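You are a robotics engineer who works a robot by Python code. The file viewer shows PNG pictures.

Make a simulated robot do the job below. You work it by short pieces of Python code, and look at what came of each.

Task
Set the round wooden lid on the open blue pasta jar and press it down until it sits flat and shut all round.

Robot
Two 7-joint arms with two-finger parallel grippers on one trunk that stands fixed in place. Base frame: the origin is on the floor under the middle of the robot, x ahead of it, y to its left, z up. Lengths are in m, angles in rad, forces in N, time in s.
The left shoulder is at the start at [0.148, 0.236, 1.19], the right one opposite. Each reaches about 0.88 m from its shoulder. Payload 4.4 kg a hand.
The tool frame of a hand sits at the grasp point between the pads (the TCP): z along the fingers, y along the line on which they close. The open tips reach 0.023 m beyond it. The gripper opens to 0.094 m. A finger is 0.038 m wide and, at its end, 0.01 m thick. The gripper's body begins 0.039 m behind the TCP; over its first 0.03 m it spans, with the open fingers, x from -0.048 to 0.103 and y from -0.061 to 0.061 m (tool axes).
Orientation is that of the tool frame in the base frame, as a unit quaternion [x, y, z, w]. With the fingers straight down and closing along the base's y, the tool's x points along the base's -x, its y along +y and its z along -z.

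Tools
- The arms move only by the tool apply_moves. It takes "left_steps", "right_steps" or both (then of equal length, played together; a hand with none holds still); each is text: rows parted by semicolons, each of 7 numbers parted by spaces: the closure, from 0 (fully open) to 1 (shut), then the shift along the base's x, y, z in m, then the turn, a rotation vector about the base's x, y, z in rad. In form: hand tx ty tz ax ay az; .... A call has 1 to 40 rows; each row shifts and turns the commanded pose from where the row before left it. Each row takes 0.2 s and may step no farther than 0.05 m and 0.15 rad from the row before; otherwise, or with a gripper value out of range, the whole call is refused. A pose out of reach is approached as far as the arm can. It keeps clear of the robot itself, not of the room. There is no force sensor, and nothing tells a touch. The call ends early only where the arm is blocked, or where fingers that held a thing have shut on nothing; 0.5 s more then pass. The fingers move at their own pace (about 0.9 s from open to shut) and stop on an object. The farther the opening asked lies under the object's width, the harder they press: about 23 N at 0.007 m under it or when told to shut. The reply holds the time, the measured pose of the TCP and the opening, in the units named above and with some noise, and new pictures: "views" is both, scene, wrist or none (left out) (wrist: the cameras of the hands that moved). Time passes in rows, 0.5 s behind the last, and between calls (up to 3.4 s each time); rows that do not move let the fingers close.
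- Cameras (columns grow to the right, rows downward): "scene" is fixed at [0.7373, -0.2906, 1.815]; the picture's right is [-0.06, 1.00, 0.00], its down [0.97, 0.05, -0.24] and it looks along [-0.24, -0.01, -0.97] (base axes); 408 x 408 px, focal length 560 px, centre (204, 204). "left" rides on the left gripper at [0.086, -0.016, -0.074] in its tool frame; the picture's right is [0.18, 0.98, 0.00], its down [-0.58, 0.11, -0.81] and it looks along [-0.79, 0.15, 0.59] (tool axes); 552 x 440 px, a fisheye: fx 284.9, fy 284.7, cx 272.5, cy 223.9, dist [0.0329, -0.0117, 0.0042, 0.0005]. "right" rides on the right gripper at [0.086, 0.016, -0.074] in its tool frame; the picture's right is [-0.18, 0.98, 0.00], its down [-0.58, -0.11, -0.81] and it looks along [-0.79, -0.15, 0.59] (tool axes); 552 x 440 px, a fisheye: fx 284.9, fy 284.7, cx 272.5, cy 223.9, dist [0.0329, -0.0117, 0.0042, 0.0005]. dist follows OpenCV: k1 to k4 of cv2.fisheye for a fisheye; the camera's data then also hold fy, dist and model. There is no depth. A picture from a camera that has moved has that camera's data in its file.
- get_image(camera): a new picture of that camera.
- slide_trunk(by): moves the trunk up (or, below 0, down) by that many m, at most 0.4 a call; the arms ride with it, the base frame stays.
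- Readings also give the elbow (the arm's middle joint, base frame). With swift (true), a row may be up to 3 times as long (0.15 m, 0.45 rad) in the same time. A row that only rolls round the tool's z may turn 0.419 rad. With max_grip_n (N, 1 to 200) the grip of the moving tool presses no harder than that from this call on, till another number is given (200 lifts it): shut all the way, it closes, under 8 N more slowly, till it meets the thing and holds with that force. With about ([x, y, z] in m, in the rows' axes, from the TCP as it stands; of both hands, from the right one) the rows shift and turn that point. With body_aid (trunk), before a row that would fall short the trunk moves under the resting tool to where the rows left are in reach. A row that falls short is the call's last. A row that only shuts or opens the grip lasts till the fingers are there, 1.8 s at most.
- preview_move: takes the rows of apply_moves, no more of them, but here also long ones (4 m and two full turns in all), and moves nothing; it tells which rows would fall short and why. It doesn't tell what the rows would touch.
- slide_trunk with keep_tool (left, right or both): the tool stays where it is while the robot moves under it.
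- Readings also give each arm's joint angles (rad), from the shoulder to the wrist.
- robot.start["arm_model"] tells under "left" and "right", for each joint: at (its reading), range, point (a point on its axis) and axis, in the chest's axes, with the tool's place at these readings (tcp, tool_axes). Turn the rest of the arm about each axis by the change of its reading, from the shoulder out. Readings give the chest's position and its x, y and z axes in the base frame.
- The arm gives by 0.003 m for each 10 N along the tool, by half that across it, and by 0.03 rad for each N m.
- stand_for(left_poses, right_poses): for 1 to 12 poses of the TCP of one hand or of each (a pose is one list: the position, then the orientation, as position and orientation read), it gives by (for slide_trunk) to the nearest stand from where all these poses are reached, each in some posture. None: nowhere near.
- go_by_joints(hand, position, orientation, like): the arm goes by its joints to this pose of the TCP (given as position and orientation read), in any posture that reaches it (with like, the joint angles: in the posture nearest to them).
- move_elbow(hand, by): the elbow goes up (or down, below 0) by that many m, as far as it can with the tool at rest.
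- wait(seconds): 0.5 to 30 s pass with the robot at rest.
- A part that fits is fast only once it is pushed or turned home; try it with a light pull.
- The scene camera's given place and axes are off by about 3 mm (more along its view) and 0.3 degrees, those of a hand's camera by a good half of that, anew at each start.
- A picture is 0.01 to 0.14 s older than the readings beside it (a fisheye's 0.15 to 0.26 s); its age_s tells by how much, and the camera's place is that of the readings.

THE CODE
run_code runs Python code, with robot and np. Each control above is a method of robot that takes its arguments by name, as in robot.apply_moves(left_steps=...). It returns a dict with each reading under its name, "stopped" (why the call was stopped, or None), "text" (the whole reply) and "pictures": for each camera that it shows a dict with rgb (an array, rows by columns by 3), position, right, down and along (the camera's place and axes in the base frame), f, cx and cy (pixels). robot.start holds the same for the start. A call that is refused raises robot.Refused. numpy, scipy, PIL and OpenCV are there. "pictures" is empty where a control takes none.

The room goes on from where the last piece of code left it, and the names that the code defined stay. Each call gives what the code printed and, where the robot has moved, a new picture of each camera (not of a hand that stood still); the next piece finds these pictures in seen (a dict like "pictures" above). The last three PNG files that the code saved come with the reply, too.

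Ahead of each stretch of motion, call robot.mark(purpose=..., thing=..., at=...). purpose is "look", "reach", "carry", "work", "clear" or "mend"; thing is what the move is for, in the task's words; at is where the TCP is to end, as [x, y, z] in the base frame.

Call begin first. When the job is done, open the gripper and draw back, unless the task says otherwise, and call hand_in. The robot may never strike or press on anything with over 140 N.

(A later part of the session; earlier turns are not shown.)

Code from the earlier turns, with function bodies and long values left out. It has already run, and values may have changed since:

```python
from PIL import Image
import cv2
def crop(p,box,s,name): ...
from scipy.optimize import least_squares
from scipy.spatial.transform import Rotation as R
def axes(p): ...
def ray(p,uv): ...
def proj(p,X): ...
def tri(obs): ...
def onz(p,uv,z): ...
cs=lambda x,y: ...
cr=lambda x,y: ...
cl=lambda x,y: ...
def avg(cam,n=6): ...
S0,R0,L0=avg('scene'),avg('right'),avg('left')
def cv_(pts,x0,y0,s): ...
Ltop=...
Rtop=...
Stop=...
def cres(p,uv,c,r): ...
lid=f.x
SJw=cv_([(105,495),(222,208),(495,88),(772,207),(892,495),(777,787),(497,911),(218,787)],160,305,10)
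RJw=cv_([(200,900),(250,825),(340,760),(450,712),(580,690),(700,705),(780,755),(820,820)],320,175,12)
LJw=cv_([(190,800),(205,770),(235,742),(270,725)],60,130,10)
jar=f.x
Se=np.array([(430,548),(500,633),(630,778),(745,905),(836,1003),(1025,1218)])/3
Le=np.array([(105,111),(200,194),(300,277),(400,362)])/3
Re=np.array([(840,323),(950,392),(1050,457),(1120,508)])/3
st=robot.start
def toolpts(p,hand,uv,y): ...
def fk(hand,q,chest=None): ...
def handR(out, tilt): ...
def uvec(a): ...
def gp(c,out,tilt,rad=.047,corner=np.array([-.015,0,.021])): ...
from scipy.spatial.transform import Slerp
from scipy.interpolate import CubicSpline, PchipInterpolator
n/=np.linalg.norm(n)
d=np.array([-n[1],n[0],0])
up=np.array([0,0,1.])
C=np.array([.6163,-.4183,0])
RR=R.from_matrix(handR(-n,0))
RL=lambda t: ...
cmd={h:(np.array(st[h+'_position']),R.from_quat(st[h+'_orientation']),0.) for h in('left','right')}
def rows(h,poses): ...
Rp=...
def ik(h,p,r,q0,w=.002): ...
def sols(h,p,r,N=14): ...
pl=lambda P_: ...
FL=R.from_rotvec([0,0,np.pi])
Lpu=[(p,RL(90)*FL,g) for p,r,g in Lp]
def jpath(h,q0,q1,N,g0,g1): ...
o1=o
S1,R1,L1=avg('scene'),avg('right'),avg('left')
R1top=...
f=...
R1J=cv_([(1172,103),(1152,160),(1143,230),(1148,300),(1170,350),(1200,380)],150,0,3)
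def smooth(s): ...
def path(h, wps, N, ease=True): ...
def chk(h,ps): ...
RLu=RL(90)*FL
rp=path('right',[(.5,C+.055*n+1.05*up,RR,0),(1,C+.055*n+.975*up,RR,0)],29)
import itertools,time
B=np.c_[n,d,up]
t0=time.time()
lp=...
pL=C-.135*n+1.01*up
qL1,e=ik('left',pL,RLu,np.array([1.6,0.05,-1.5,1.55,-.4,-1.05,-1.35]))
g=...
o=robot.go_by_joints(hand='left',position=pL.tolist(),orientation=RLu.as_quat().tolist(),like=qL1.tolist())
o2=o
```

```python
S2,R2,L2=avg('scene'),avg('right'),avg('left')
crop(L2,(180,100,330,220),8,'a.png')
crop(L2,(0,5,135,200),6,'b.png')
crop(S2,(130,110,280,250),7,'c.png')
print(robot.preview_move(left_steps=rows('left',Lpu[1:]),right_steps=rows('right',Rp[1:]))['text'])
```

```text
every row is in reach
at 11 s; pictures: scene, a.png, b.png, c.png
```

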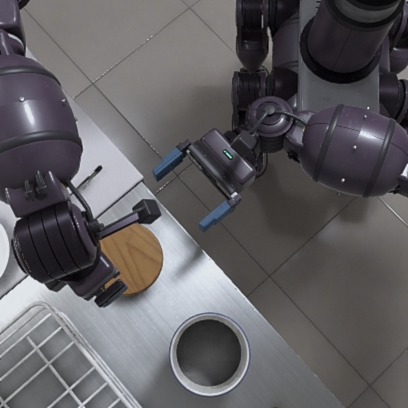

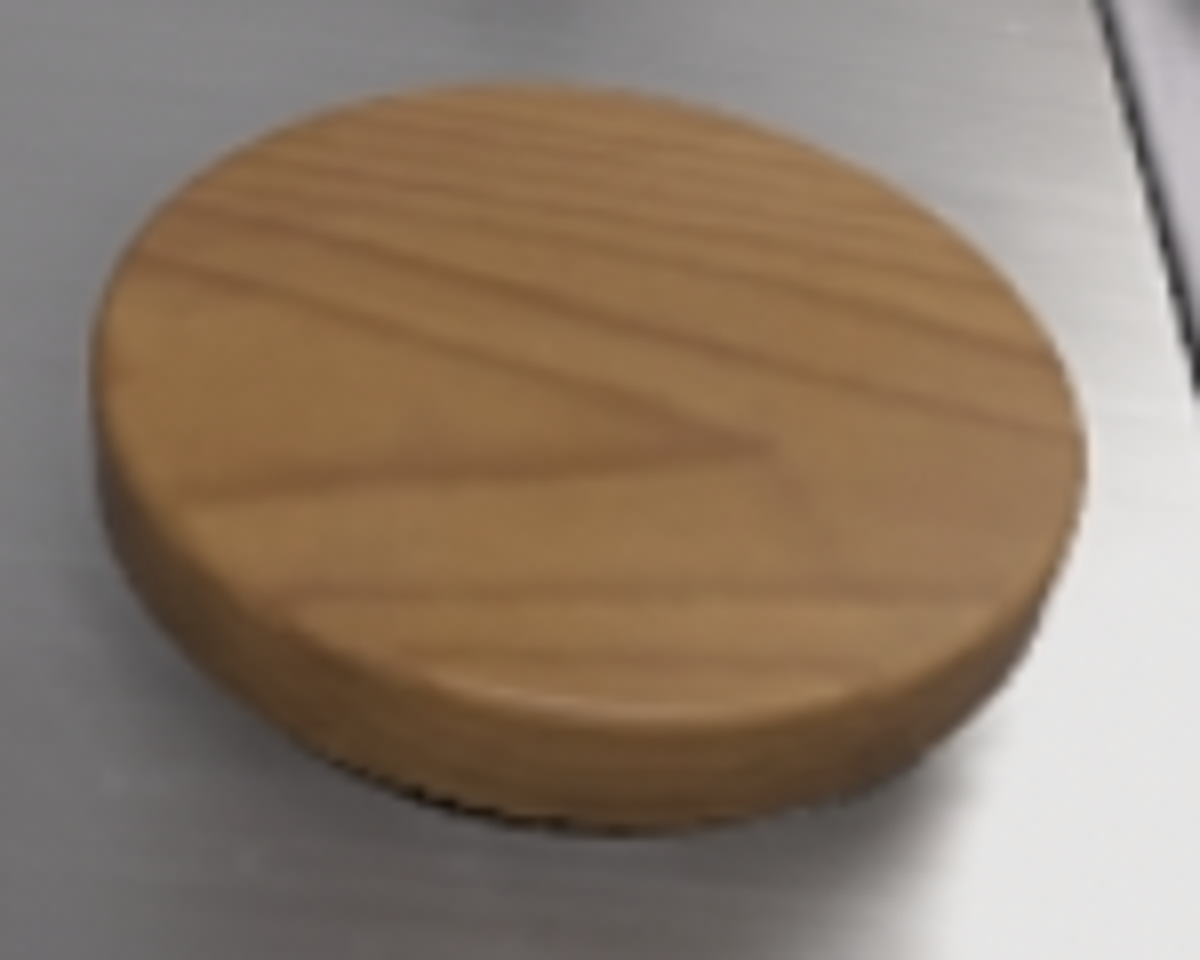

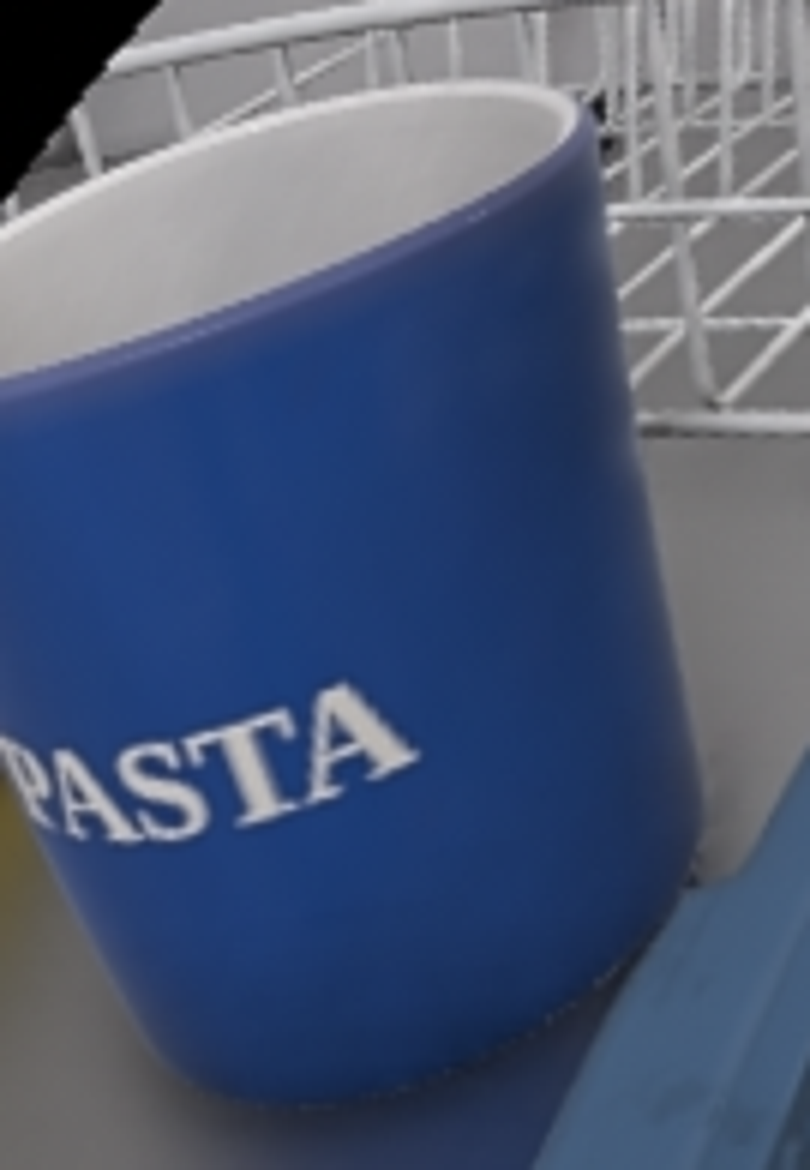

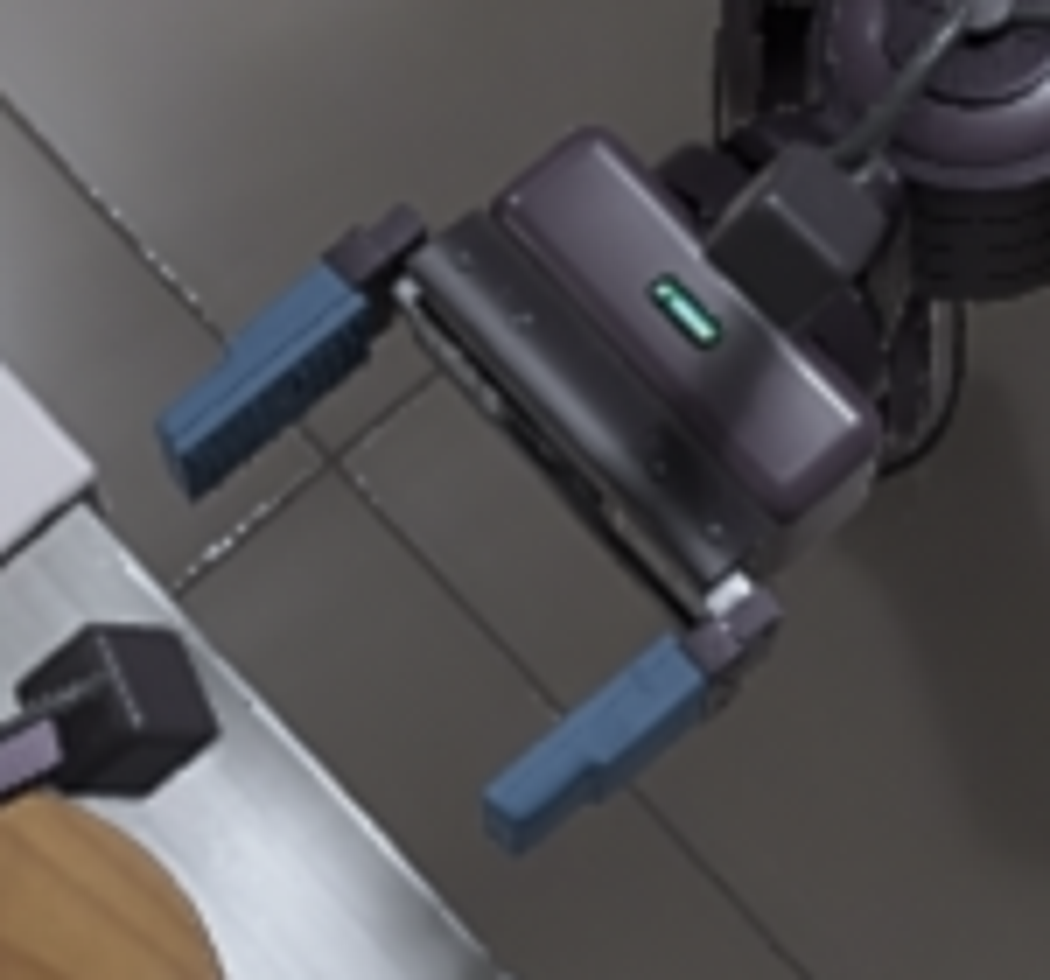

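```python
L2top=cv_([(93,360),(125,250),(220,162),(350,103),(520,80),(680,100),(830,155),(950,235),(1040,335),(1087,460),(1050,570),(960,655),(820,715),(660,733),(500,715),(340,660),(210,575),(125,470)],180,100,8)
L2bot=cv_([(125,575),(210,675),(330,757),(470,808),(620,827),(760,818),(880,783),(980,710)],180,100,8)
L2J=cv_([(0,380),(130,342),(270,290),(400,238),(500,188),(560,147),(580,115),(560,90),(490,79),(380,88),(270,115),(130,168),(20,220)],0,5,6)
L2Jb=cv_([(280,1107),(390,1093),(480,1058),(560,1012),(620,968)],0,5,6)
L2e=np.array([(20,228.5),(50,233.5)])
def adj(p,v):
    q=dict(p); A=axes(p); q['position']=p['position']+v[:3]@A
    A2=R.from_rotvec(v[3:6]@A).apply(A); q['right'],q['down'],q['along']=A2; return q
def pres(p,uv,c,r):
    t=np.linspace(0,2*np.pi,361); Q=proj(p,np.c_[c[0]+r*np.cos(t),c[1]+r*np.sin(t),np.full_like(t,c[2])])
    M=(Q[1:]+Q[:-1])/2; T=Q[1:]-Q[:-1]; T/=np.linalg.norm(T,axis=1)[:,None]
    i=np.linalg.norm(uv[:,None]-M[None],axis=2).argmin(1); D=uv-M[i]
    return D[:,0]*T[i,1]-D[:,1]*T[i,0]
tl=lambda o,h,x:np.array(o[h+'_position'])+R.from_quat(o[h+'_orientation']).apply(x)
tips=tl(o2,'left',[[.018,.048,.022],[.018,-.048,.022]]); tipsuv=cv_([(176,447),(484,797)],130,110,7)
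print(proj(S2,tips),tipsuv)
def res(v):
    s,l,r=v[:6],v[6:12],v[12:18]; c=v[18:21];rl=v[21];zb=v[22];j=v[23:26];rj=v[26];zc=v[27];e=v[28]
    s0,l0,l2,r0,r1=adj(S0,s),adj(L0,l),adj(L2,l),adj(R0,r),adj(R1,r)
    return np.r_[s/np.r_[.003,.003,.005,[.005]*3],l/np.r_[[.0017]*3,[.003]*3],r/np.r_[[.0017]*3,[.003]*3],
      pres(s0,Stop,c,rl),pres(l0,Ltop,c,rl),pres(r0,Rtop,c,rl)*.7,pres(r1,R1top,c,rl),pres(l2,L2top,c,rl),pres(l2,L2bot,np.r_[c[:2],zb],rl),
      pres(s0,SJw,j,rj),pres(r0,RJw,j,rj)*.5,pres(l0,LJw,j,rj),pres(r1,R1J,j,rj),pres(l2,L2J,j,rj),
      (proj(s0,tips)-tipsuv).ravel(),(onz(s0,Se[:3],zc)@n-e)/.002,(onz(l0,Le,zc)@n-e)/.002,(onz(r0,Re,zc)@n-e)/.003]
f=least_squares(res,np.r_[np.zeros(18),lid,.92,jar,.906,.63],x_scale=.001); V=f.x
print(V[:18].reshape(3,6)); print('lid',V[18:23],'jar',V[23:27],'counter',V[27:],f.fun.std()); print(np.round(f.fun,1))
l2=adj(L2,V[6:12])
for r in(.05,.053,.055):print('base',r,least_squares(lambda v:pres(l2,L2Jb,np.r_[V[23:25],v[0]],r),[.91]).x)
```

```text
[[158.3002 173.585 ]
 [201.521  221.7661]] [[155.1429 173.8571]
 [199.1429 223.8571]]
[[ 0.0017 -0.001   0.0014  0.0022  0.0027 -0.0018]
 [ 0.0018 -0.0008 -0.0005 -0.0006 -0.0003 -0.0005]
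 [ 0.0011 -0.0011  0.0022 -0.0003 -0.0023  0.0027]]
lid [ 0.6138 -0.4159  0.9373  0.0567  0.922 ] jar [ 0.7502 -0.2779  1.0334  0.0531] counter [0.9096 0.6261] 0.4476828265014984
[ 0.6 -0.3  0.3  0.4  0.5 -0.4  1.1 -0.5 -0.3 -0.2 -0.1 -0.2  0.6 -0.6
  1.3 -0.1 -0.8  0.9  0.1  0.3  0.6  0.5  0.   0.3  0.6  0.7  0.4  0.3
 -0.   0.2  0.3  0.5  0.4  0.6  0.2  0.4  0.4  0.1  0.  -0.3 -0.1  0.2
  0.1 -0.   0.1 -0.1 -0.1 -0.1 -0.3 -0.2  0.4  0.3 -0.3 -0.2 -0.2 -0.4
 -0.5 -0.3 -0.1  0.2 -0.5 -0.5 -0.3 -0.6 -0.4 -0.4  0.   0.1  1.  -0.1
 -1.4 -0.4 -0.2 -0.1 -0.1  0.1  0.4  0.4  0.1 -0.  -0.2 -0.  -0.7 -1.2
 -1.  -0.5  0.3  0.5 -0.2  0.5  0.4 -0.5 -0.9 -0.9 -0.7 -0.2  0.2  0.1
  0.5  0.1 -0.1 -0.  -0.1 -0.4  0.2  0.1  0.2 -0.1  0.2  0.1 -0.  -0.6
 -0.2 -0.1  0.1 -0.  -0.3 -0.5 -0.4 -0.  -0.5 -0.6 -0.4 -0.3 -0.3  0.7
 -0.3  0.   0.1  0.7  0.1 -0.1  0.   0.3  0.   0.  -0.1 -0.3 -0.4 -0.4
 -0.4  0.1  0.9  0.8  0.5  1.5 -0.3 -0.1 -0.5  0.6  0.2  0.3  0.5 -0.2
 -0.2 -0.3 -0.1 -0.4 -0.1]
base 0.05 [0.9072]
base 0.053 [0.9101]
base 0.055 [0.912]
at 11 s; pictures: none, as the robot has not moved
```

```python
C=np.r_[V[18:20],0]; J=np.r_[V[23:25],0]
def show(o):
    print('stopped',o['stopped'],'t',o['time'])
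    for h in('left','right'):
        p=np.array(o[h+'_position']); print(h,p,'err n,d,z',(p-cmd[h][0])@B,'rot',(R.from_quat(o[h+'_orientation'])*cmd[h][1].inv()).as_rotvec()@B,'w',o[h+'_width'],o[h+'_joint angles'])
def go(lp=None,rp=None,**k):
    a={}
    if lp:a['left_steps']=rows('left',lp)
    if rp:a['right_steps']=rows('right',rp)
    t=robot.preview_move(**a)['text']
    if 'every row' not in t: raise Exception(t)
    o=robot.apply_moves(**a,**k)
    if lp:cmd['left']=lp[-1]
    if rp:cmd['right']=rp[-1]
    show(o); return o
gR=C+.056*n+.943*up; gL=C-.077*n+.939*up
lp=path('left',[(.7,C-.098*n+.947*up,RLu,.5),(1,gL,RLu,.5)],11)
rp=path('right',[(.6,C+.056*n+.99*up,RR,0),(1,gR,RR,0)],11)
robot.mark(purpose='reach',thing='round wooden lid',at=gR.tolist())
o3=go(lp,rp)
```

```text
stopped None t 13.8
left [ 0.5609 -0.3602  0.9377] err n,d,z [ 0.0002  0.0014 -0.0013] rot [-0.0063  0.0004  0.0033] w 0.0458 [1.524, -0.056, -1.531, 1.267, -0.539, -0.923, -1.271]
right [ 0.6542 -0.4553  0.9423] err n,d,z [ 0.0004  0.0011 -0.0007] rot [-0.0008  0.0018 -0.0003] w 0.0939 [1.342, 1.445, -1.253, 1.555, -1.499, 1.309, -1.93]
at 14 s; pictures: scene, right, left
```

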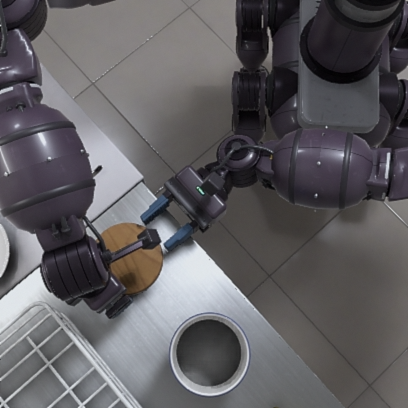

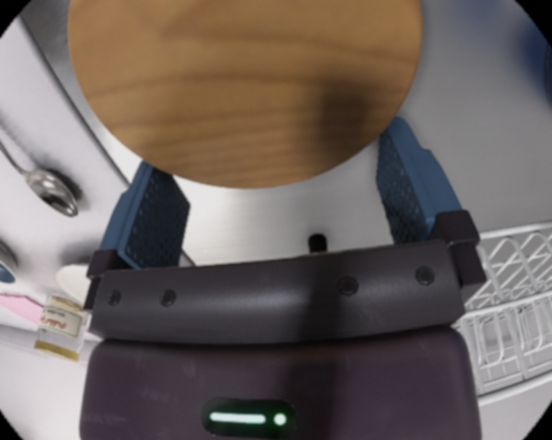

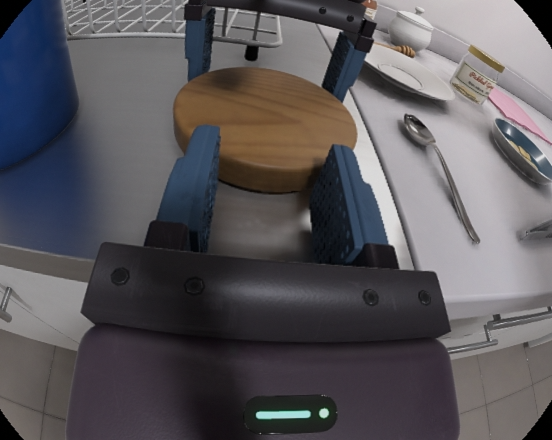

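```python
from scipy.ndimage import map_coordinates, gaussian_filter1d
def cams(): return adj(avg('scene'),V[:6]),adj(avg('left'),V[6:12]),adj(avg('right'),V[12:18])
def over(p,circs,box,s,name):
    im=Image.fromarray(p['rgb']).crop(box); a=np.array(im.resize((im.width*s,im.height*s),Image.BICUBIC))
    t=np.linspace(0,2*np.pi,90)
    for c,r,col in circs:
        for q in (proj(p,np.c_[c[0]+r*np.cos(t),c[1]+r*np.sin(t),np.full_like(t,c[2])])-box[:2])*s: cv2.circle(a,(int(q[0]),int(q[1])),1,col,-1)
    Image.fromarray(a).save(name)
S3,L3,R3=cams()
cc=[(C+.9373*up,.0567,(255,0,0)),(C+.922*up,.0567,(0,255,0))]
over(L3,cc,(150,0,400,260),4,'a.png');over(R3,cc[:1],(50,0,450,260),3,'b.png');over(S3,cc[:1],(85,185,205,325),8,'c.png')
```

```text
at 14 s; pictures: a.png, b.png, c.png
```

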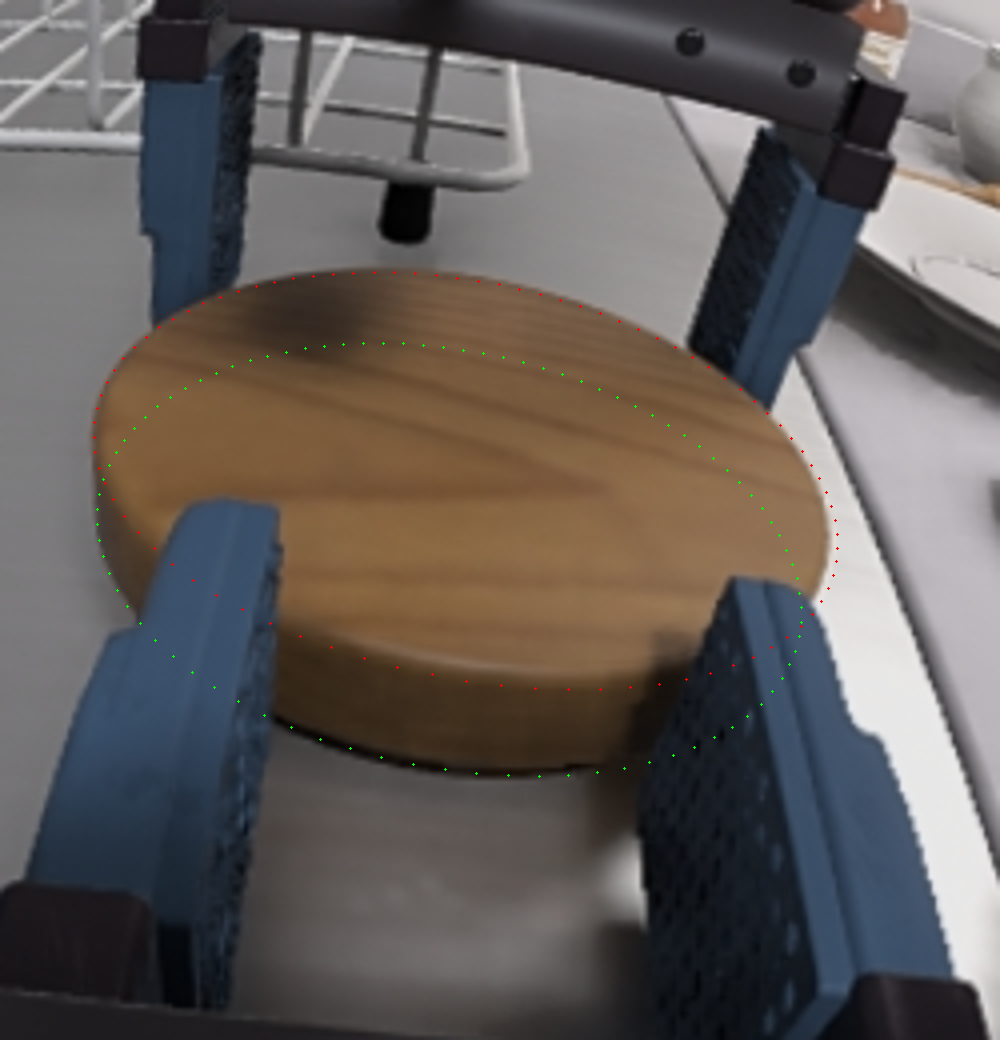

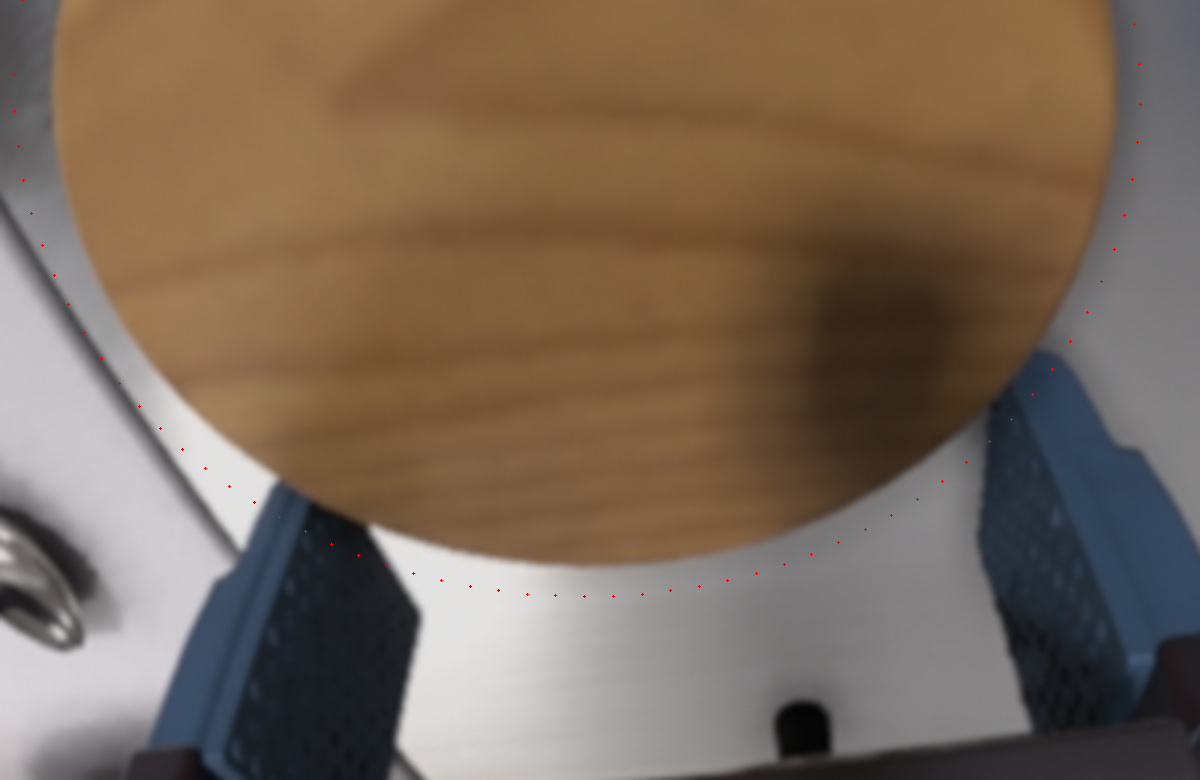

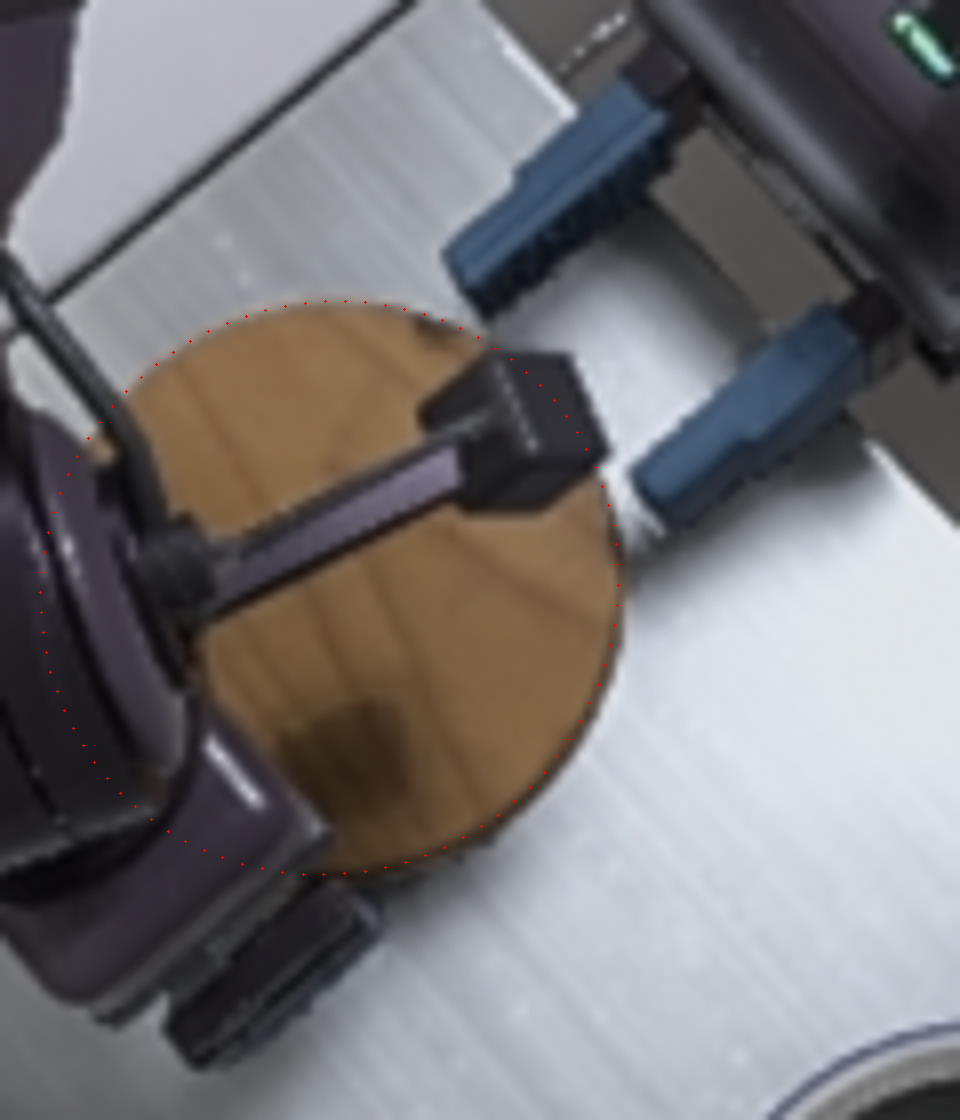

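```python
S3r,L3r,R3r=avg('scene'),avg('left'),avg('right')
R3top=cv_([(62,5),(52,100),(64,200),(105,300),(175,393),(270,468),(380,527),(490,557),(600,566),(720,556),(830,517),(930,457),(1040,342),(1090,240),(1113,130),(1110,20)],50,0,3)
L3top=cv_([(95,430),(118,368),(160,323),(240,286),(370,267),(500,281),(600,311),(690,354),(775,418),(815,480),(831,540)],150,0,4)
L3bot=cv_([(300,722),(370,748),(450,763),(530,768),(600,763)],150,0,4)
scL=np.array([(360,829),(582,858),(1112,892),(1274,893)])/3; scR=np.array([(343,893),(502,892),(1044,858),(1274,826)])/3
scLR=cv_([(801,73),(691,42)],150,0,4); scS=cv_([(715,530),(658,466),(524,320),(466,259)],130,110,7)
def res2(v):
    s,l,r=v[:6],v[6:12],v[12:18]; c=v[18:21];rl=v[21];zb=v[22]; xs,y1,y2,zs=v[29:33]
    sc=np.array([[xs,y,zs] for y in(-y2,-y1,y1,y2)])
    l3,r3=adj(L3r,l),adj(R3r,r)
    return np.r_[res(v[:29]),pres(r3,R3top,c,rl)*.6,pres(l3,L3top,c,rl)*.8,pres(l3,L3bot,np.r_[c[:2],zb],rl)*.8,
      (proj(adj(L0,l),tl(st,'left',sc))-scL).ravel()*.7,(proj(adj(R0,r),tl(st,'right',sc))-scR).ravel()*.7,
      (proj(l3,tl(o3,'right',sc[:2]))-scLR).ravel(),(proj(adj(S2,s),tl(o2,'left',sc))-scS).ravel()*1.5]
f=least_squares(res2,np.r_[V,.022,.018,.033,-.05],x_scale=.001); V=f.x
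print(V[:18].reshape(3,6)); print('lid',V[18:23],'jar',V[23:27],'counter',V[27:29],V[29:],f.fun.std()); print(np.round(f.fun[-62:],1))
print((V[18:21]-C)@B,(V[23:26]-J)@B)
for h,p in(('left',L3r),('right',R3r)): print((p['position']-o3[h+'_position'])@R.from_quat(o3[h+'_orientation']).as_matrix())
print(toolpts(adj(L0,V[6:12]),'left',[(1147,467),(1057,615)],.047),toolpts(adj(L0,V[6:12]),'left',[(487,367),(507,545)],-.047))
print(toolpts(adj(R0,V[12:18]),'right',[(478,463),(570,615)],-.047),toolpts(adj(R0,V[12:18]),'right',[(1147,358),(1127,530)],.047))
```

```text
[[ 0.0025 -0.0005 -0.0069  0.0013  0.0018 -0.0008]
 [ 0.0012  0.0027  0.0006  0.0041  0.0002  0.0062]
 [ 0.0012  0.0017  0.0027  0.006  -0.0041  0.0006]]
lid [ 0.6151 -0.4179  0.9327  0.0574  0.9171] jar [ 0.7538 -0.2774  1.0313  0.0538] counter [0.9074 0.6271] [ 0.0237  0.0221  0.0401 -0.0504] 0.7916265896507675
[-0.5 -0.2  1.4  0.9  0.4  0.5  1.   1.9  1.4  1.4  1.3  0.4  0.8  0.8
  0.6  0.7  0.8  0.4 -0.5 -0.5 -1.4 -1.7 -1.8 -1.5 -1.1 -0.9 -1.   0.1
  0.2  0.7  0.1  0.3  0.4  0.5 -0.3  1.   0.1  0.7  0.7 -0.1  0.4 -0.4
  0.  -0.4  0.3 -0.3  0.1 -0.5 -0.  -0.1 -1.3 -0.4 -1.5 -0.2  0.6  0.3
  0.5  0.7 -0.6 -0.3 -0.2 -0.3]
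[ 0.0024 -0.0004  0.9327] [0.0022 0.0029 1.0313]
[ 0.0864 -0.0152 -0.0758]
[ 0.0869  0.015  -0.0753]
[[ 0.0182  0.047   0.0177]
 [-0.0172  0.047   0.0184]] [[ 0.0184 -0.047   0.0186]
 [-0.0167 -0.047   0.0193]]
[[ 0.0181 -0.047   0.0184]
 [-0.0174 -0.047   0.0184]] [[ 0.02    0.047   0.0159]
 [-0.0134  0.047   0.0179]]
at 14 s; pictures: none, as the robot has not moved
```

```python
o3={h+k:v for h in('left','right') for k,v in(('_position',cmd[h][0]),('_orientation',cmd[h][1].as_quat()))}
for h,p in(('left',L3r),('right',R3r)): print((p['position']-o3[h+'_position'])@R.from_quat(o3[h+'_orientation']).as_matrix(),axes(p)@R.from_quat(o3[h+'_orientation']).as_matrix())
fL=np.array([(1147,467),(1057,615),(487,367),(507,545),(1246,574),(374,446)])/3
fR=np.array([(1147,358),(1127,530),(478,463),(570,615),(1288,450),(369,578)])/3
fLR=cv_([(141,233),(811,343)],150,0,4)
def res3(v):
    l,r=v[6:12],v[12:18]; xt,yt,zt,xq,yq,zq=v[33:39]
    ft=np.array([[xt,yt,zt],[-xt,yt,zt],[xt,-yt,zt],[-xt,-yt,zt],[xq,yq,zq],[xq,-yq,zq]])
    return np.r_[res2(v[:33]),(proj(adj(L0,l),tl(st,'left',ft))-fL).ravel()*.4,(proj(adj(R0,r),tl(st,'right',ft))-fR).ravel()*.4,(proj(adj(L3r,l),tl(o3,'right',ft[4:]))-fLR).ravel()*.6,(zt-.0215)/.001]
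f=least_squares(res3,np.r_[V[:33],.018,.048,.022,.018,.06,0],x_scale=.001,loss='soft_l1'); V=f.x
print(V[:18].reshape(3,6)); print('lid',V[18:23],'jar',V[23:27],'counter',V[27:29],V[29:],f.fun.std()); print(np.round(f.fun,1))
print((V[18:21]-C)@B,(V[23:26]-J)@B)
```

```text
[ 0.085  -0.0169 -0.0756] [[ 0.1911  0.9816  0.0019]
 [-0.5809  0.1146 -0.8059]
 [-0.7912  0.1529  0.5922]]
[ 0.0864  0.0162 -0.0747] [[-0.1844  0.9829  0.0031]
 [-0.5845 -0.1071 -0.8043]
 [-0.7902 -0.15    0.5942]]
[[ 0.0025 -0.0008 -0.0059  0.0011  0.0017 -0.0003]
 [ 0.0014  0.0026  0.0008  0.004  -0.0005  0.0073]
 [ 0.0011  0.0017  0.0031  0.0072 -0.005   0.0006]]
lid [ 0.615  -0.4179  0.9326  0.0573  0.9171] jar [ 0.7533 -0.2778  1.0314  0.0539] counter [0.9068 0.6271] [ 0.0241  0.0218  0.0397 -0.0504  0.0173  0.0477  0.0201  0.0168  0.06
 -0.0002] 0.7993746644834061
[ 0.8 -0.3 -1.2  0.2  0.3 -0.1  0.8  1.6  0.5  1.3 -0.2  2.4  0.7  1.
  1.8  2.4 -1.7  0.2  0.2  0.4  0.6  0.4 -0.1  0.1  0.3  0.4  0.2  0.1
 -0.2  0.1  0.3  0.5  0.5  0.7  0.1  0.5  0.7  0.5  0.6  0.4  0.6  0.9
  0.7  0.4  0.4 -0.1 -0.2 -0.3 -0.4 -0.3  0.3  0.2 -0.1  0.2  0.3  0.1
 -0.   0.1  0.2  0.4 -0.6 -0.6 -0.5 -0.8 -0.6 -0.5 -0.1  0.1 -1.5 -2.3
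 -3.2 -1.6 -1.  -0.6 -0.2  0.1  0.4  0.3 -0.2 -0.3 -0.5 -0.5 -1.2 -1.7
 -1.4 -0.8 -0.   0.2 -0.6 -0.1 -0.3 -1.1 -1.5 -1.4 -1.1 -0.5  0.  -0.1
  0.2 -0.3 -0.6 -0.5 -0.7 -0.9 -0.3  0.2  0.2 -0.   0.3  0.3  0.2 -0.3
 -0.1 -0.4 -0.3 -0.4 -0.7 -0.8 -0.6 -0.  -0.1 -1.1 -1.  -0.8 -0.7  2.4
  1.1  1.   0.6  0.6 -0.4 -0.5 -0.6 -0.3 -0.6 -0.6 -0.7 -0.9 -0.8 -0.6
 -0.7 -0.2  0.7  0.6  0.9  1.1 -0.3 -1.  -0.6  0.5  0.3 -0.   0.4 -0.1
  0.  -0.1 -0.1 -0.4 -0.1  1.6  1.   0.4  0.5  0.9  1.8  1.3  1.3  1.2
  0.3  0.7  0.7  0.5  0.7  0.8  0.5 -0.5 -0.6 -1.6 -1.9 -2.  -1.6 -1.2
 -1.1 -1.1 -0.1 -0.   0.7  0.2  0.3  0.3  0.4 -0.1  0.9  0.1  0.5  0.2
 -0.4  0.  -0.7  0.1 -0.3  0.4 -0.2 -0.  -0.5  0.  -0.   0.1 -0.8  0.
 -0.6  0.4  0.   0.4  0.5 -0.4 -0.2  0.  -0.  -0.4 -0.7  0.2 -0.9 -0.4
  0.1 -0.5 -0.1  0.8  0.1 -3.6  1.8 -0.4 -0.1  0.1  1.1  0.2 -0.3 -0.2
 -0.8 -0.5 -0.3  0.2 -0.3  0.6  0.4 -0.4  0.3 -1.4]
[ 0.0022 -0.0006  0.9326] [0.0021 0.0022 1.0314]
at 14 s; pictures: none, as the robot has not moved
```

```python
pres0=pres
def tres(p,uv,c,r,fil,sg=1):
    # outline of a rounded edge, in px, positive outside
    cc=np.array([c[0],c[1],c[2]-sg*fil]); t=np.linspace(0,2*np.pi,721); X=cc+(r-fil)*np.c_[np.cos(t),np.sin(t),0*t]
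    e=pres0(p,uv,cc,r-fil); s=-np.sign(pres0(p,proj(p,cc),cc,r-fil))[0]
    Q=proj(p,X); i=np.linalg.norm(uv[:,None]-Q[None],axis=2).argmin(1)
    return s*e-fil*p['f']*(1.04 if p.get('model') else 1)/np.linalg.norm(X[i]-p['position'],axis=1)
def res4(v):
    s,l,r=v[:6],v[6:12],v[12:18]; c=v[18:21];rl=v[21];cb=np.r_[c[:2],v[22]];j=v[23:26];rj=v[26];zc=v[27];e=v[28]
    xs,y1,y2,zs=v[29:33]; xt,yt,zt,xq,yq,zq=v[33:39]; fil=v[39]
    sc=np.array([[xs,y,zs] for y in(-y2,-y1,y1,y2)]); ft=np.array([[xt,yt,zt],[-xt,yt,zt],[xt,-yt,zt],[-xt,-yt,zt],[xq,yq,zq],[xq,-yq,zq]])
    s0,l0,l2,l3,r0,r1,r3=adj(S0,s),adj(L0,l),adj(L2,l),adj(L3r,l+v[40:46]),adj(R0,r),adj(R1,r),adj(R3r,r+v[46:52])
    return np.r_[s/np.r_[.003,.003,.005,[.005]*3],l/np.r_[[.0017]*3,[.003]*3],r/np.r_[[.0017]*3,[.003]*3],v[40:52]/np.r_[[.0004]*3,[.002]*3,[.0004]*3,[.002]*3],(fil-.002)/.002,
      tres(s0,Stop[:8],c,rl,fil),tres(l0,np.r_[Ltop[:3],Ltop[12:]],c,rl,fil),tres(r0,np.r_[Rtop[:1],Rtop[8:]],c,rl,fil)*.7,tres(r1,R1top,c,rl,fil)*.7,tres(l2,L2top[:10],c,rl,fil),pres0(l2,L2bot,cb,rl),
      pres0(s0,SJw,j,rj),pres0(r0,RJw,j,rj)*.5,pres0(l0,LJw,j,rj),pres0(r1,R1J,j,rj)*.7,pres0(l2,L2J,j,rj),
      (proj(s0,tl(o2,'left',ft[[0,2]]))-tipsuv).ravel(),(onz(s0,Se[:3],zc)@n-e)/.002,(onz(l0,Le,zc)@n-e)/.002,(onz(r0,Re,zc)@n-e)/.003,
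      tres(r3,R3top,c,rl,fil)*.6,tres(l3,L3top,c,rl,fil)*.8,pres0(l3,L3bot,cb,rl)*.8,
      (proj(l0,tl(st,'left',sc))-scL).ravel()*.7,(proj(r0,tl(st,'right',sc))-scR).ravel()*.7,(proj(l3,tl(o3,'right',sc[:2]))-scLR).ravel(),(proj(s0,tl(o2,'left',sc))-scS).ravel()*1.5,
      (proj(l0,tl(st,'left',ft))-fL).ravel()*.4,(proj(r0,tl(st,'right',ft))-fR).ravel()*.4,(proj(l3,tl(o3,'right',ft[4:]))-fLR).ravel()*.6,(zt-.0215)/.001]
f=least_squares(res4,np.r_[V[:39],.002,np.zeros(12)],x_scale=.001,loss='soft_l1',max_nfev=25); V=f.x
print(V[:18].reshape(3,6)); print('lid',V[18:23],'fillet',V[39],'jar',V[23:27],'counter',V[27:29],V[29:39],f.fun.std())
print((V[18:21]-C)@B,(V[23:26]-J)@B)
```

```text
[[ 0.0026 -0.001  -0.0026  0.002   0.0019 -0.0001]
 [ 0.0018  0.0017 -0.0006  0.0018 -0.0002  0.0038]
 [ 0.0007  0.0005  0.0019  0.0026 -0.0034  0.0017]]
lid [ 0.6146 -0.4175  0.9358  0.0574  0.9183] fillet 0.002858022819022205 jar [ 0.7516 -0.2777  1.0324  0.0535] counter [0.9093 0.6262] [ 0.0262  0.0216  0.0394 -0.0507  0.0177  0.0485  0.0212  0.019   0.0594
 -0.0011] 0.6457748535794636
[ 0.0017 -0.0006  0.9358] [0.0008 0.0011 1.0324]
at 14 s; pictures: none, as the robot has not moved
```

```python
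gR2=gR-.003*n; gL2=gL+.007*n
robot.mark(purpose='reach',thing='round wooden lid',at=gR2.tolist())
o4=go([(gL+.004*n,RLu,.5),(gL+.0045*n,RLu,.5),(gL+.0055*n,RLu,.5),(gL2,RLu,.5)],[(gR,RR,.19),(gR-.0005*n,RR,.19),(gR-.0015*n,RR,.19),(gR2,RR,.19)])
```

```text
stopped None t 15.3
left [ 0.5608 -0.3641  0.9388] err n,d,z [-0.0041 -0.0014 -0.0002] rot [-0.0005  0.0013  0.0028] w 0.0468 [1.527, -0.066, -1.529, 1.251, -0.534, -0.918, -1.274]
right [ 0.6526 -0.457   0.9432] err n,d,z [ 0.0035 -0.0012  0.0002] rot [ 0.0039 -0.0092 -0.0003] w 0.0834 [1.339, 1.45, -1.251, 1.562, -1.506, 1.3, -1.925]
at 15 s; pictures: scene, right, left
```

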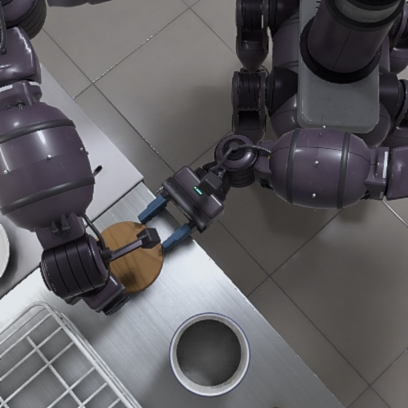

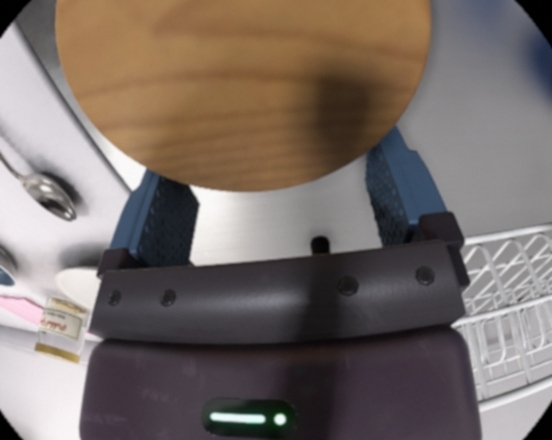

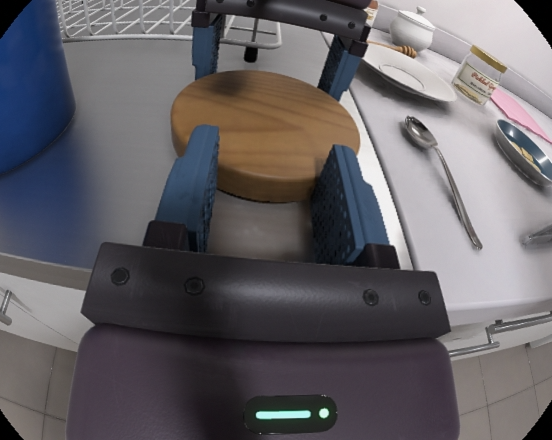

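```python
S4,L4,R4=cams()
lc=V[18:21].copy(); RLID=V[21]; FIL=V[39]; TH=V[20]-V[22]
cc=[(lc-.001*up,RLID-.0005,(255,0,0)),(lc-TH*up,RLID,(0,255,0))]
over(L4,cc,(150,0,400,260),4,'a.png');over(R4,cc[:1],(40,0,450,260),3,'b.png');over(S4,cc[:1],(85,185,205,325),8,'c.png')
```

```text
at 15 s; pictures: a.png, b.png, c.png
```

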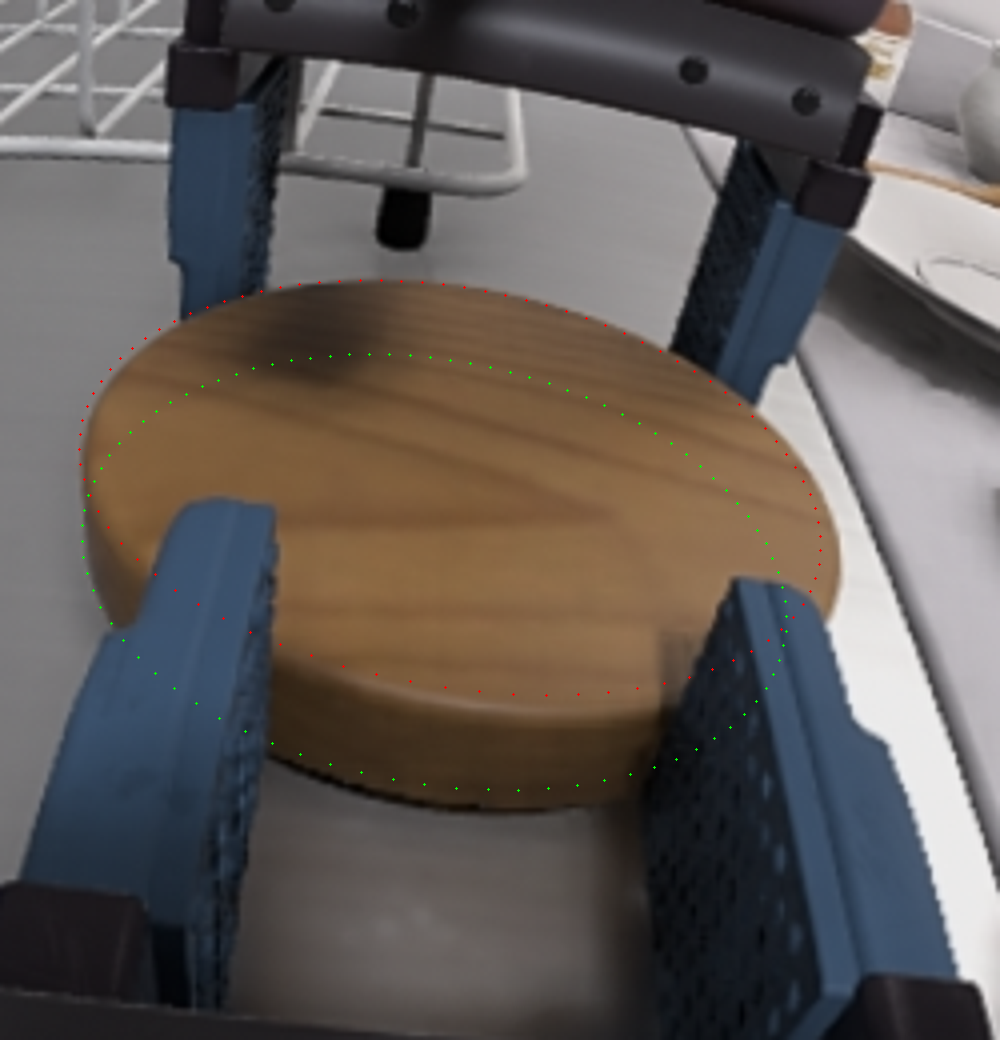

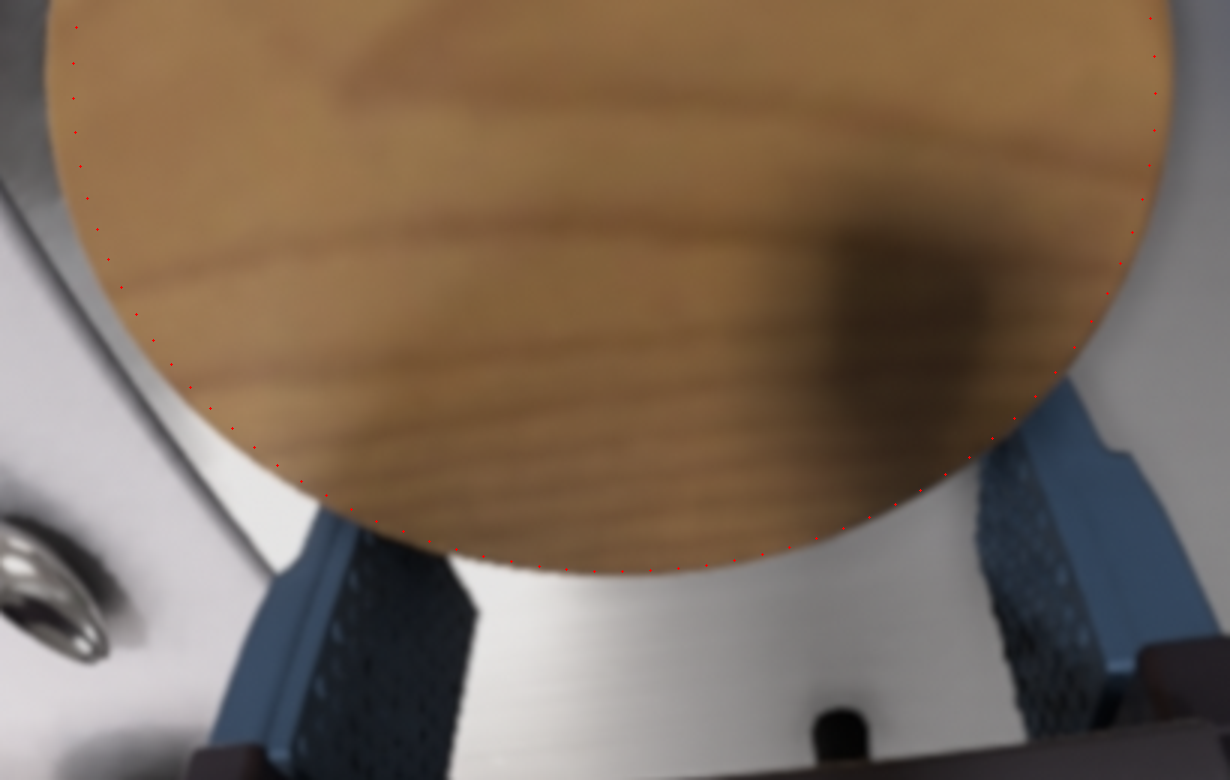

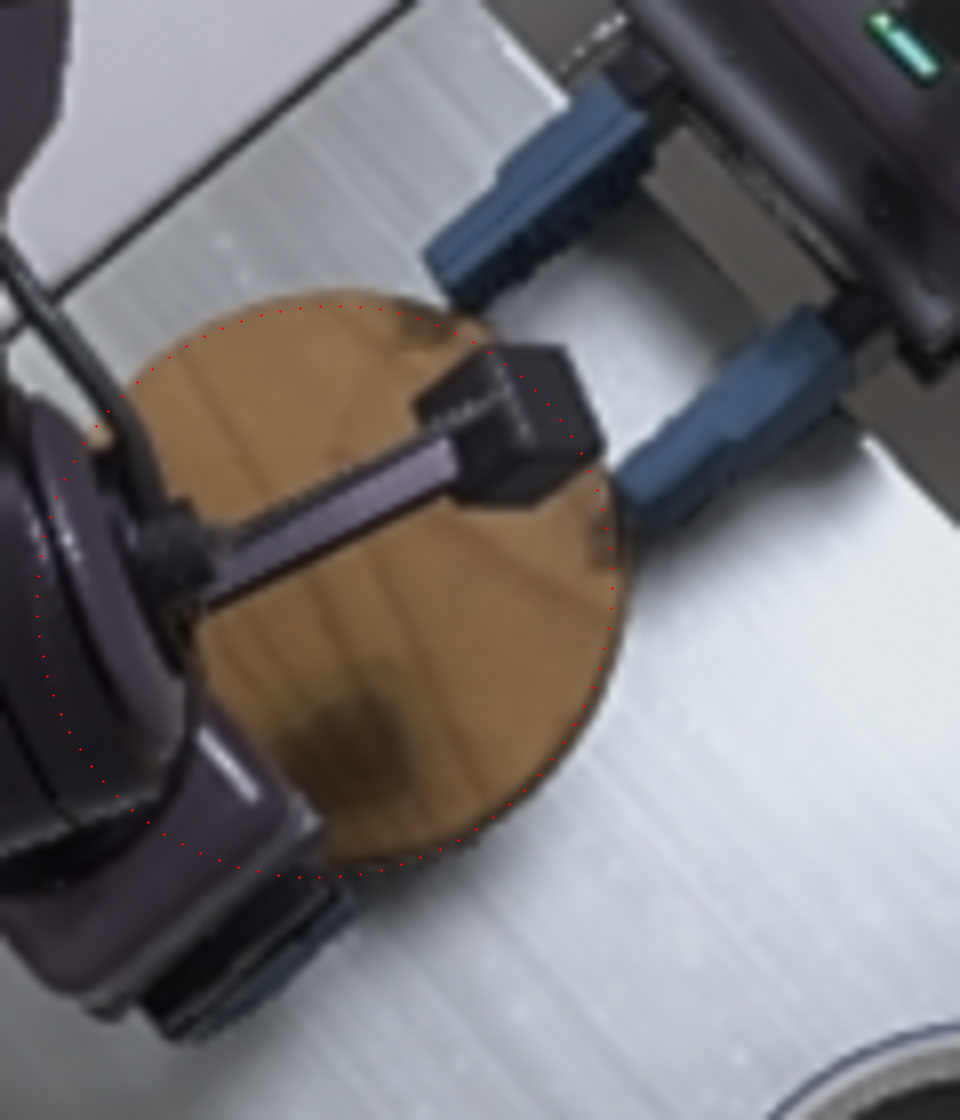

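```python
def both(offs,N,ease=True):
    return [path(h,[(t,cmd[h][0]+v,cmd[h][1],cmd[h][2]) for t,v in offs],N,ease) for h in('left','right')]
S4top=cv_([(150,360),(230,307),(330,288),(420,302),(622,580),(585,715),(500,812),(400,858)],85,185,8)
g=least_squares(lambda v:tres(S4,S4top,np.r_[v,lc[2]],RLID,FIL),lc[:2],x_scale=.001); C4=np.r_[g.x,0]; J=np.r_[V[23:25],0]; print(C4,(J-C4)@B,g.fun)
robot.mark(purpose='carry',thing='round wooden lid',at=(gR2+J-C4+.118*up).tolist())
o5=go(*both([(1,.045*up)],6))
```

```text
[ 0.6113 -0.4162  0.    ] [-0.0002  0.1971  0.    ] [ 0.1876  0.6886  0.3231 -0.156  -0.1215  0.1822  0.498   0.4195]
stopped None t 17.0
left [ 0.5603 -0.3641  0.9831] err n,d,z [-0.0044 -0.0017 -0.0009] rot [0.0002 0.0032 0.0046] w 0.0469 [1.604, -0.03, -1.489, 1.337, -0.429, -0.951, -1.342]
right [ 0.6525 -0.458   0.99  ] err n,d,z [ 0.0042 -0.002   0.002 ] rot [ 0.0028 -0.0118 -0.0021] w 0.0834 [1.393, 1.491, -1.218, 1.585, -1.478, 1.382, -1.925]
at 17 s; pictures: scene, right, left
```

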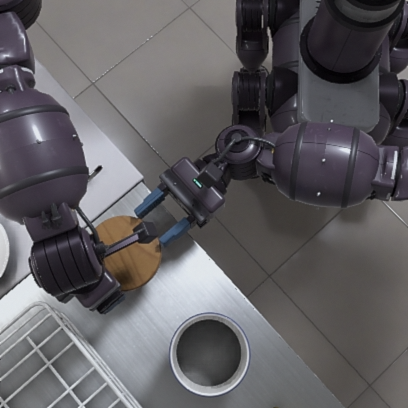

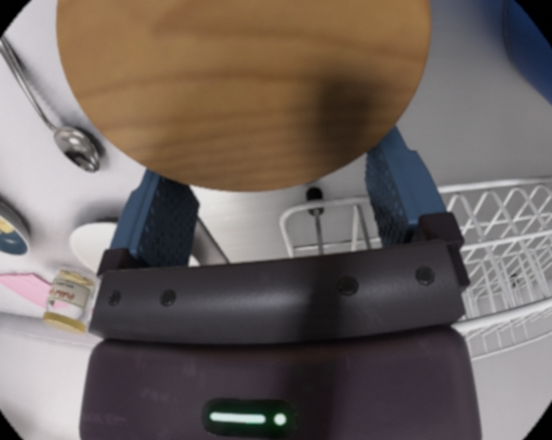

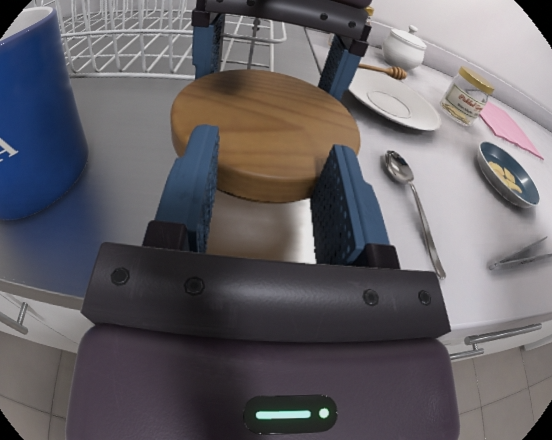

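```python
D=J-C4
lp,rp=both([(.25,.08*up+.1*D),(.45,.104*up+.35*D),(.8,.102*up+.86*D),(1,.091*up+D)],24)
print(chk('left',lp))
robot.mark(purpose='carry',thing='round wooden lid',at=(gR2+D+.118*up).tolist())
o6=go(lp,rp)
S6,L6,R6=cams()
jc=V[23:26].copy(); RJ=V[26]
lc6=C4+D+(lc[2]+.136)*up
cc=[(lc6-.001*up,RLID-.0005,(255,0,0)),(lc6-TH*up,RLID,(0,255,0)),(jc,RJ,(255,255,0))]
over(L6,cc,(150,0,400,270),4,'a.png');over(R6,cc[:1],(40,0,450,260),3,'b.png');over(S6,cc[:1],(150,280,290,408),8,'c.png')
```

```text
(np.float64(0.017637239012952114), np.float64(0.0))
stopped None t 22.1
left [ 0.7014 -0.2258  1.0754] err n,d,z [-0.0037 -0.0013  0.0004] rot [ 0.0002  0.0032 -0.0017] w 0.0471 [1.665, 0.386, -1.368, 1.494, -0.297, -0.67, -1.388]
right [ 0.793  -0.321   1.0794] err n,d,z [ 0.0054 -0.0029  0.0004] rot [ 0.0012 -0.0082 -0.0084] w 0.0833 [1.707, 1.012, -1.213, 1.065, -1.531, 1.641, -1.909]
at 22 s; pictures: scene, right, left, a.png, b.png, c.png
```

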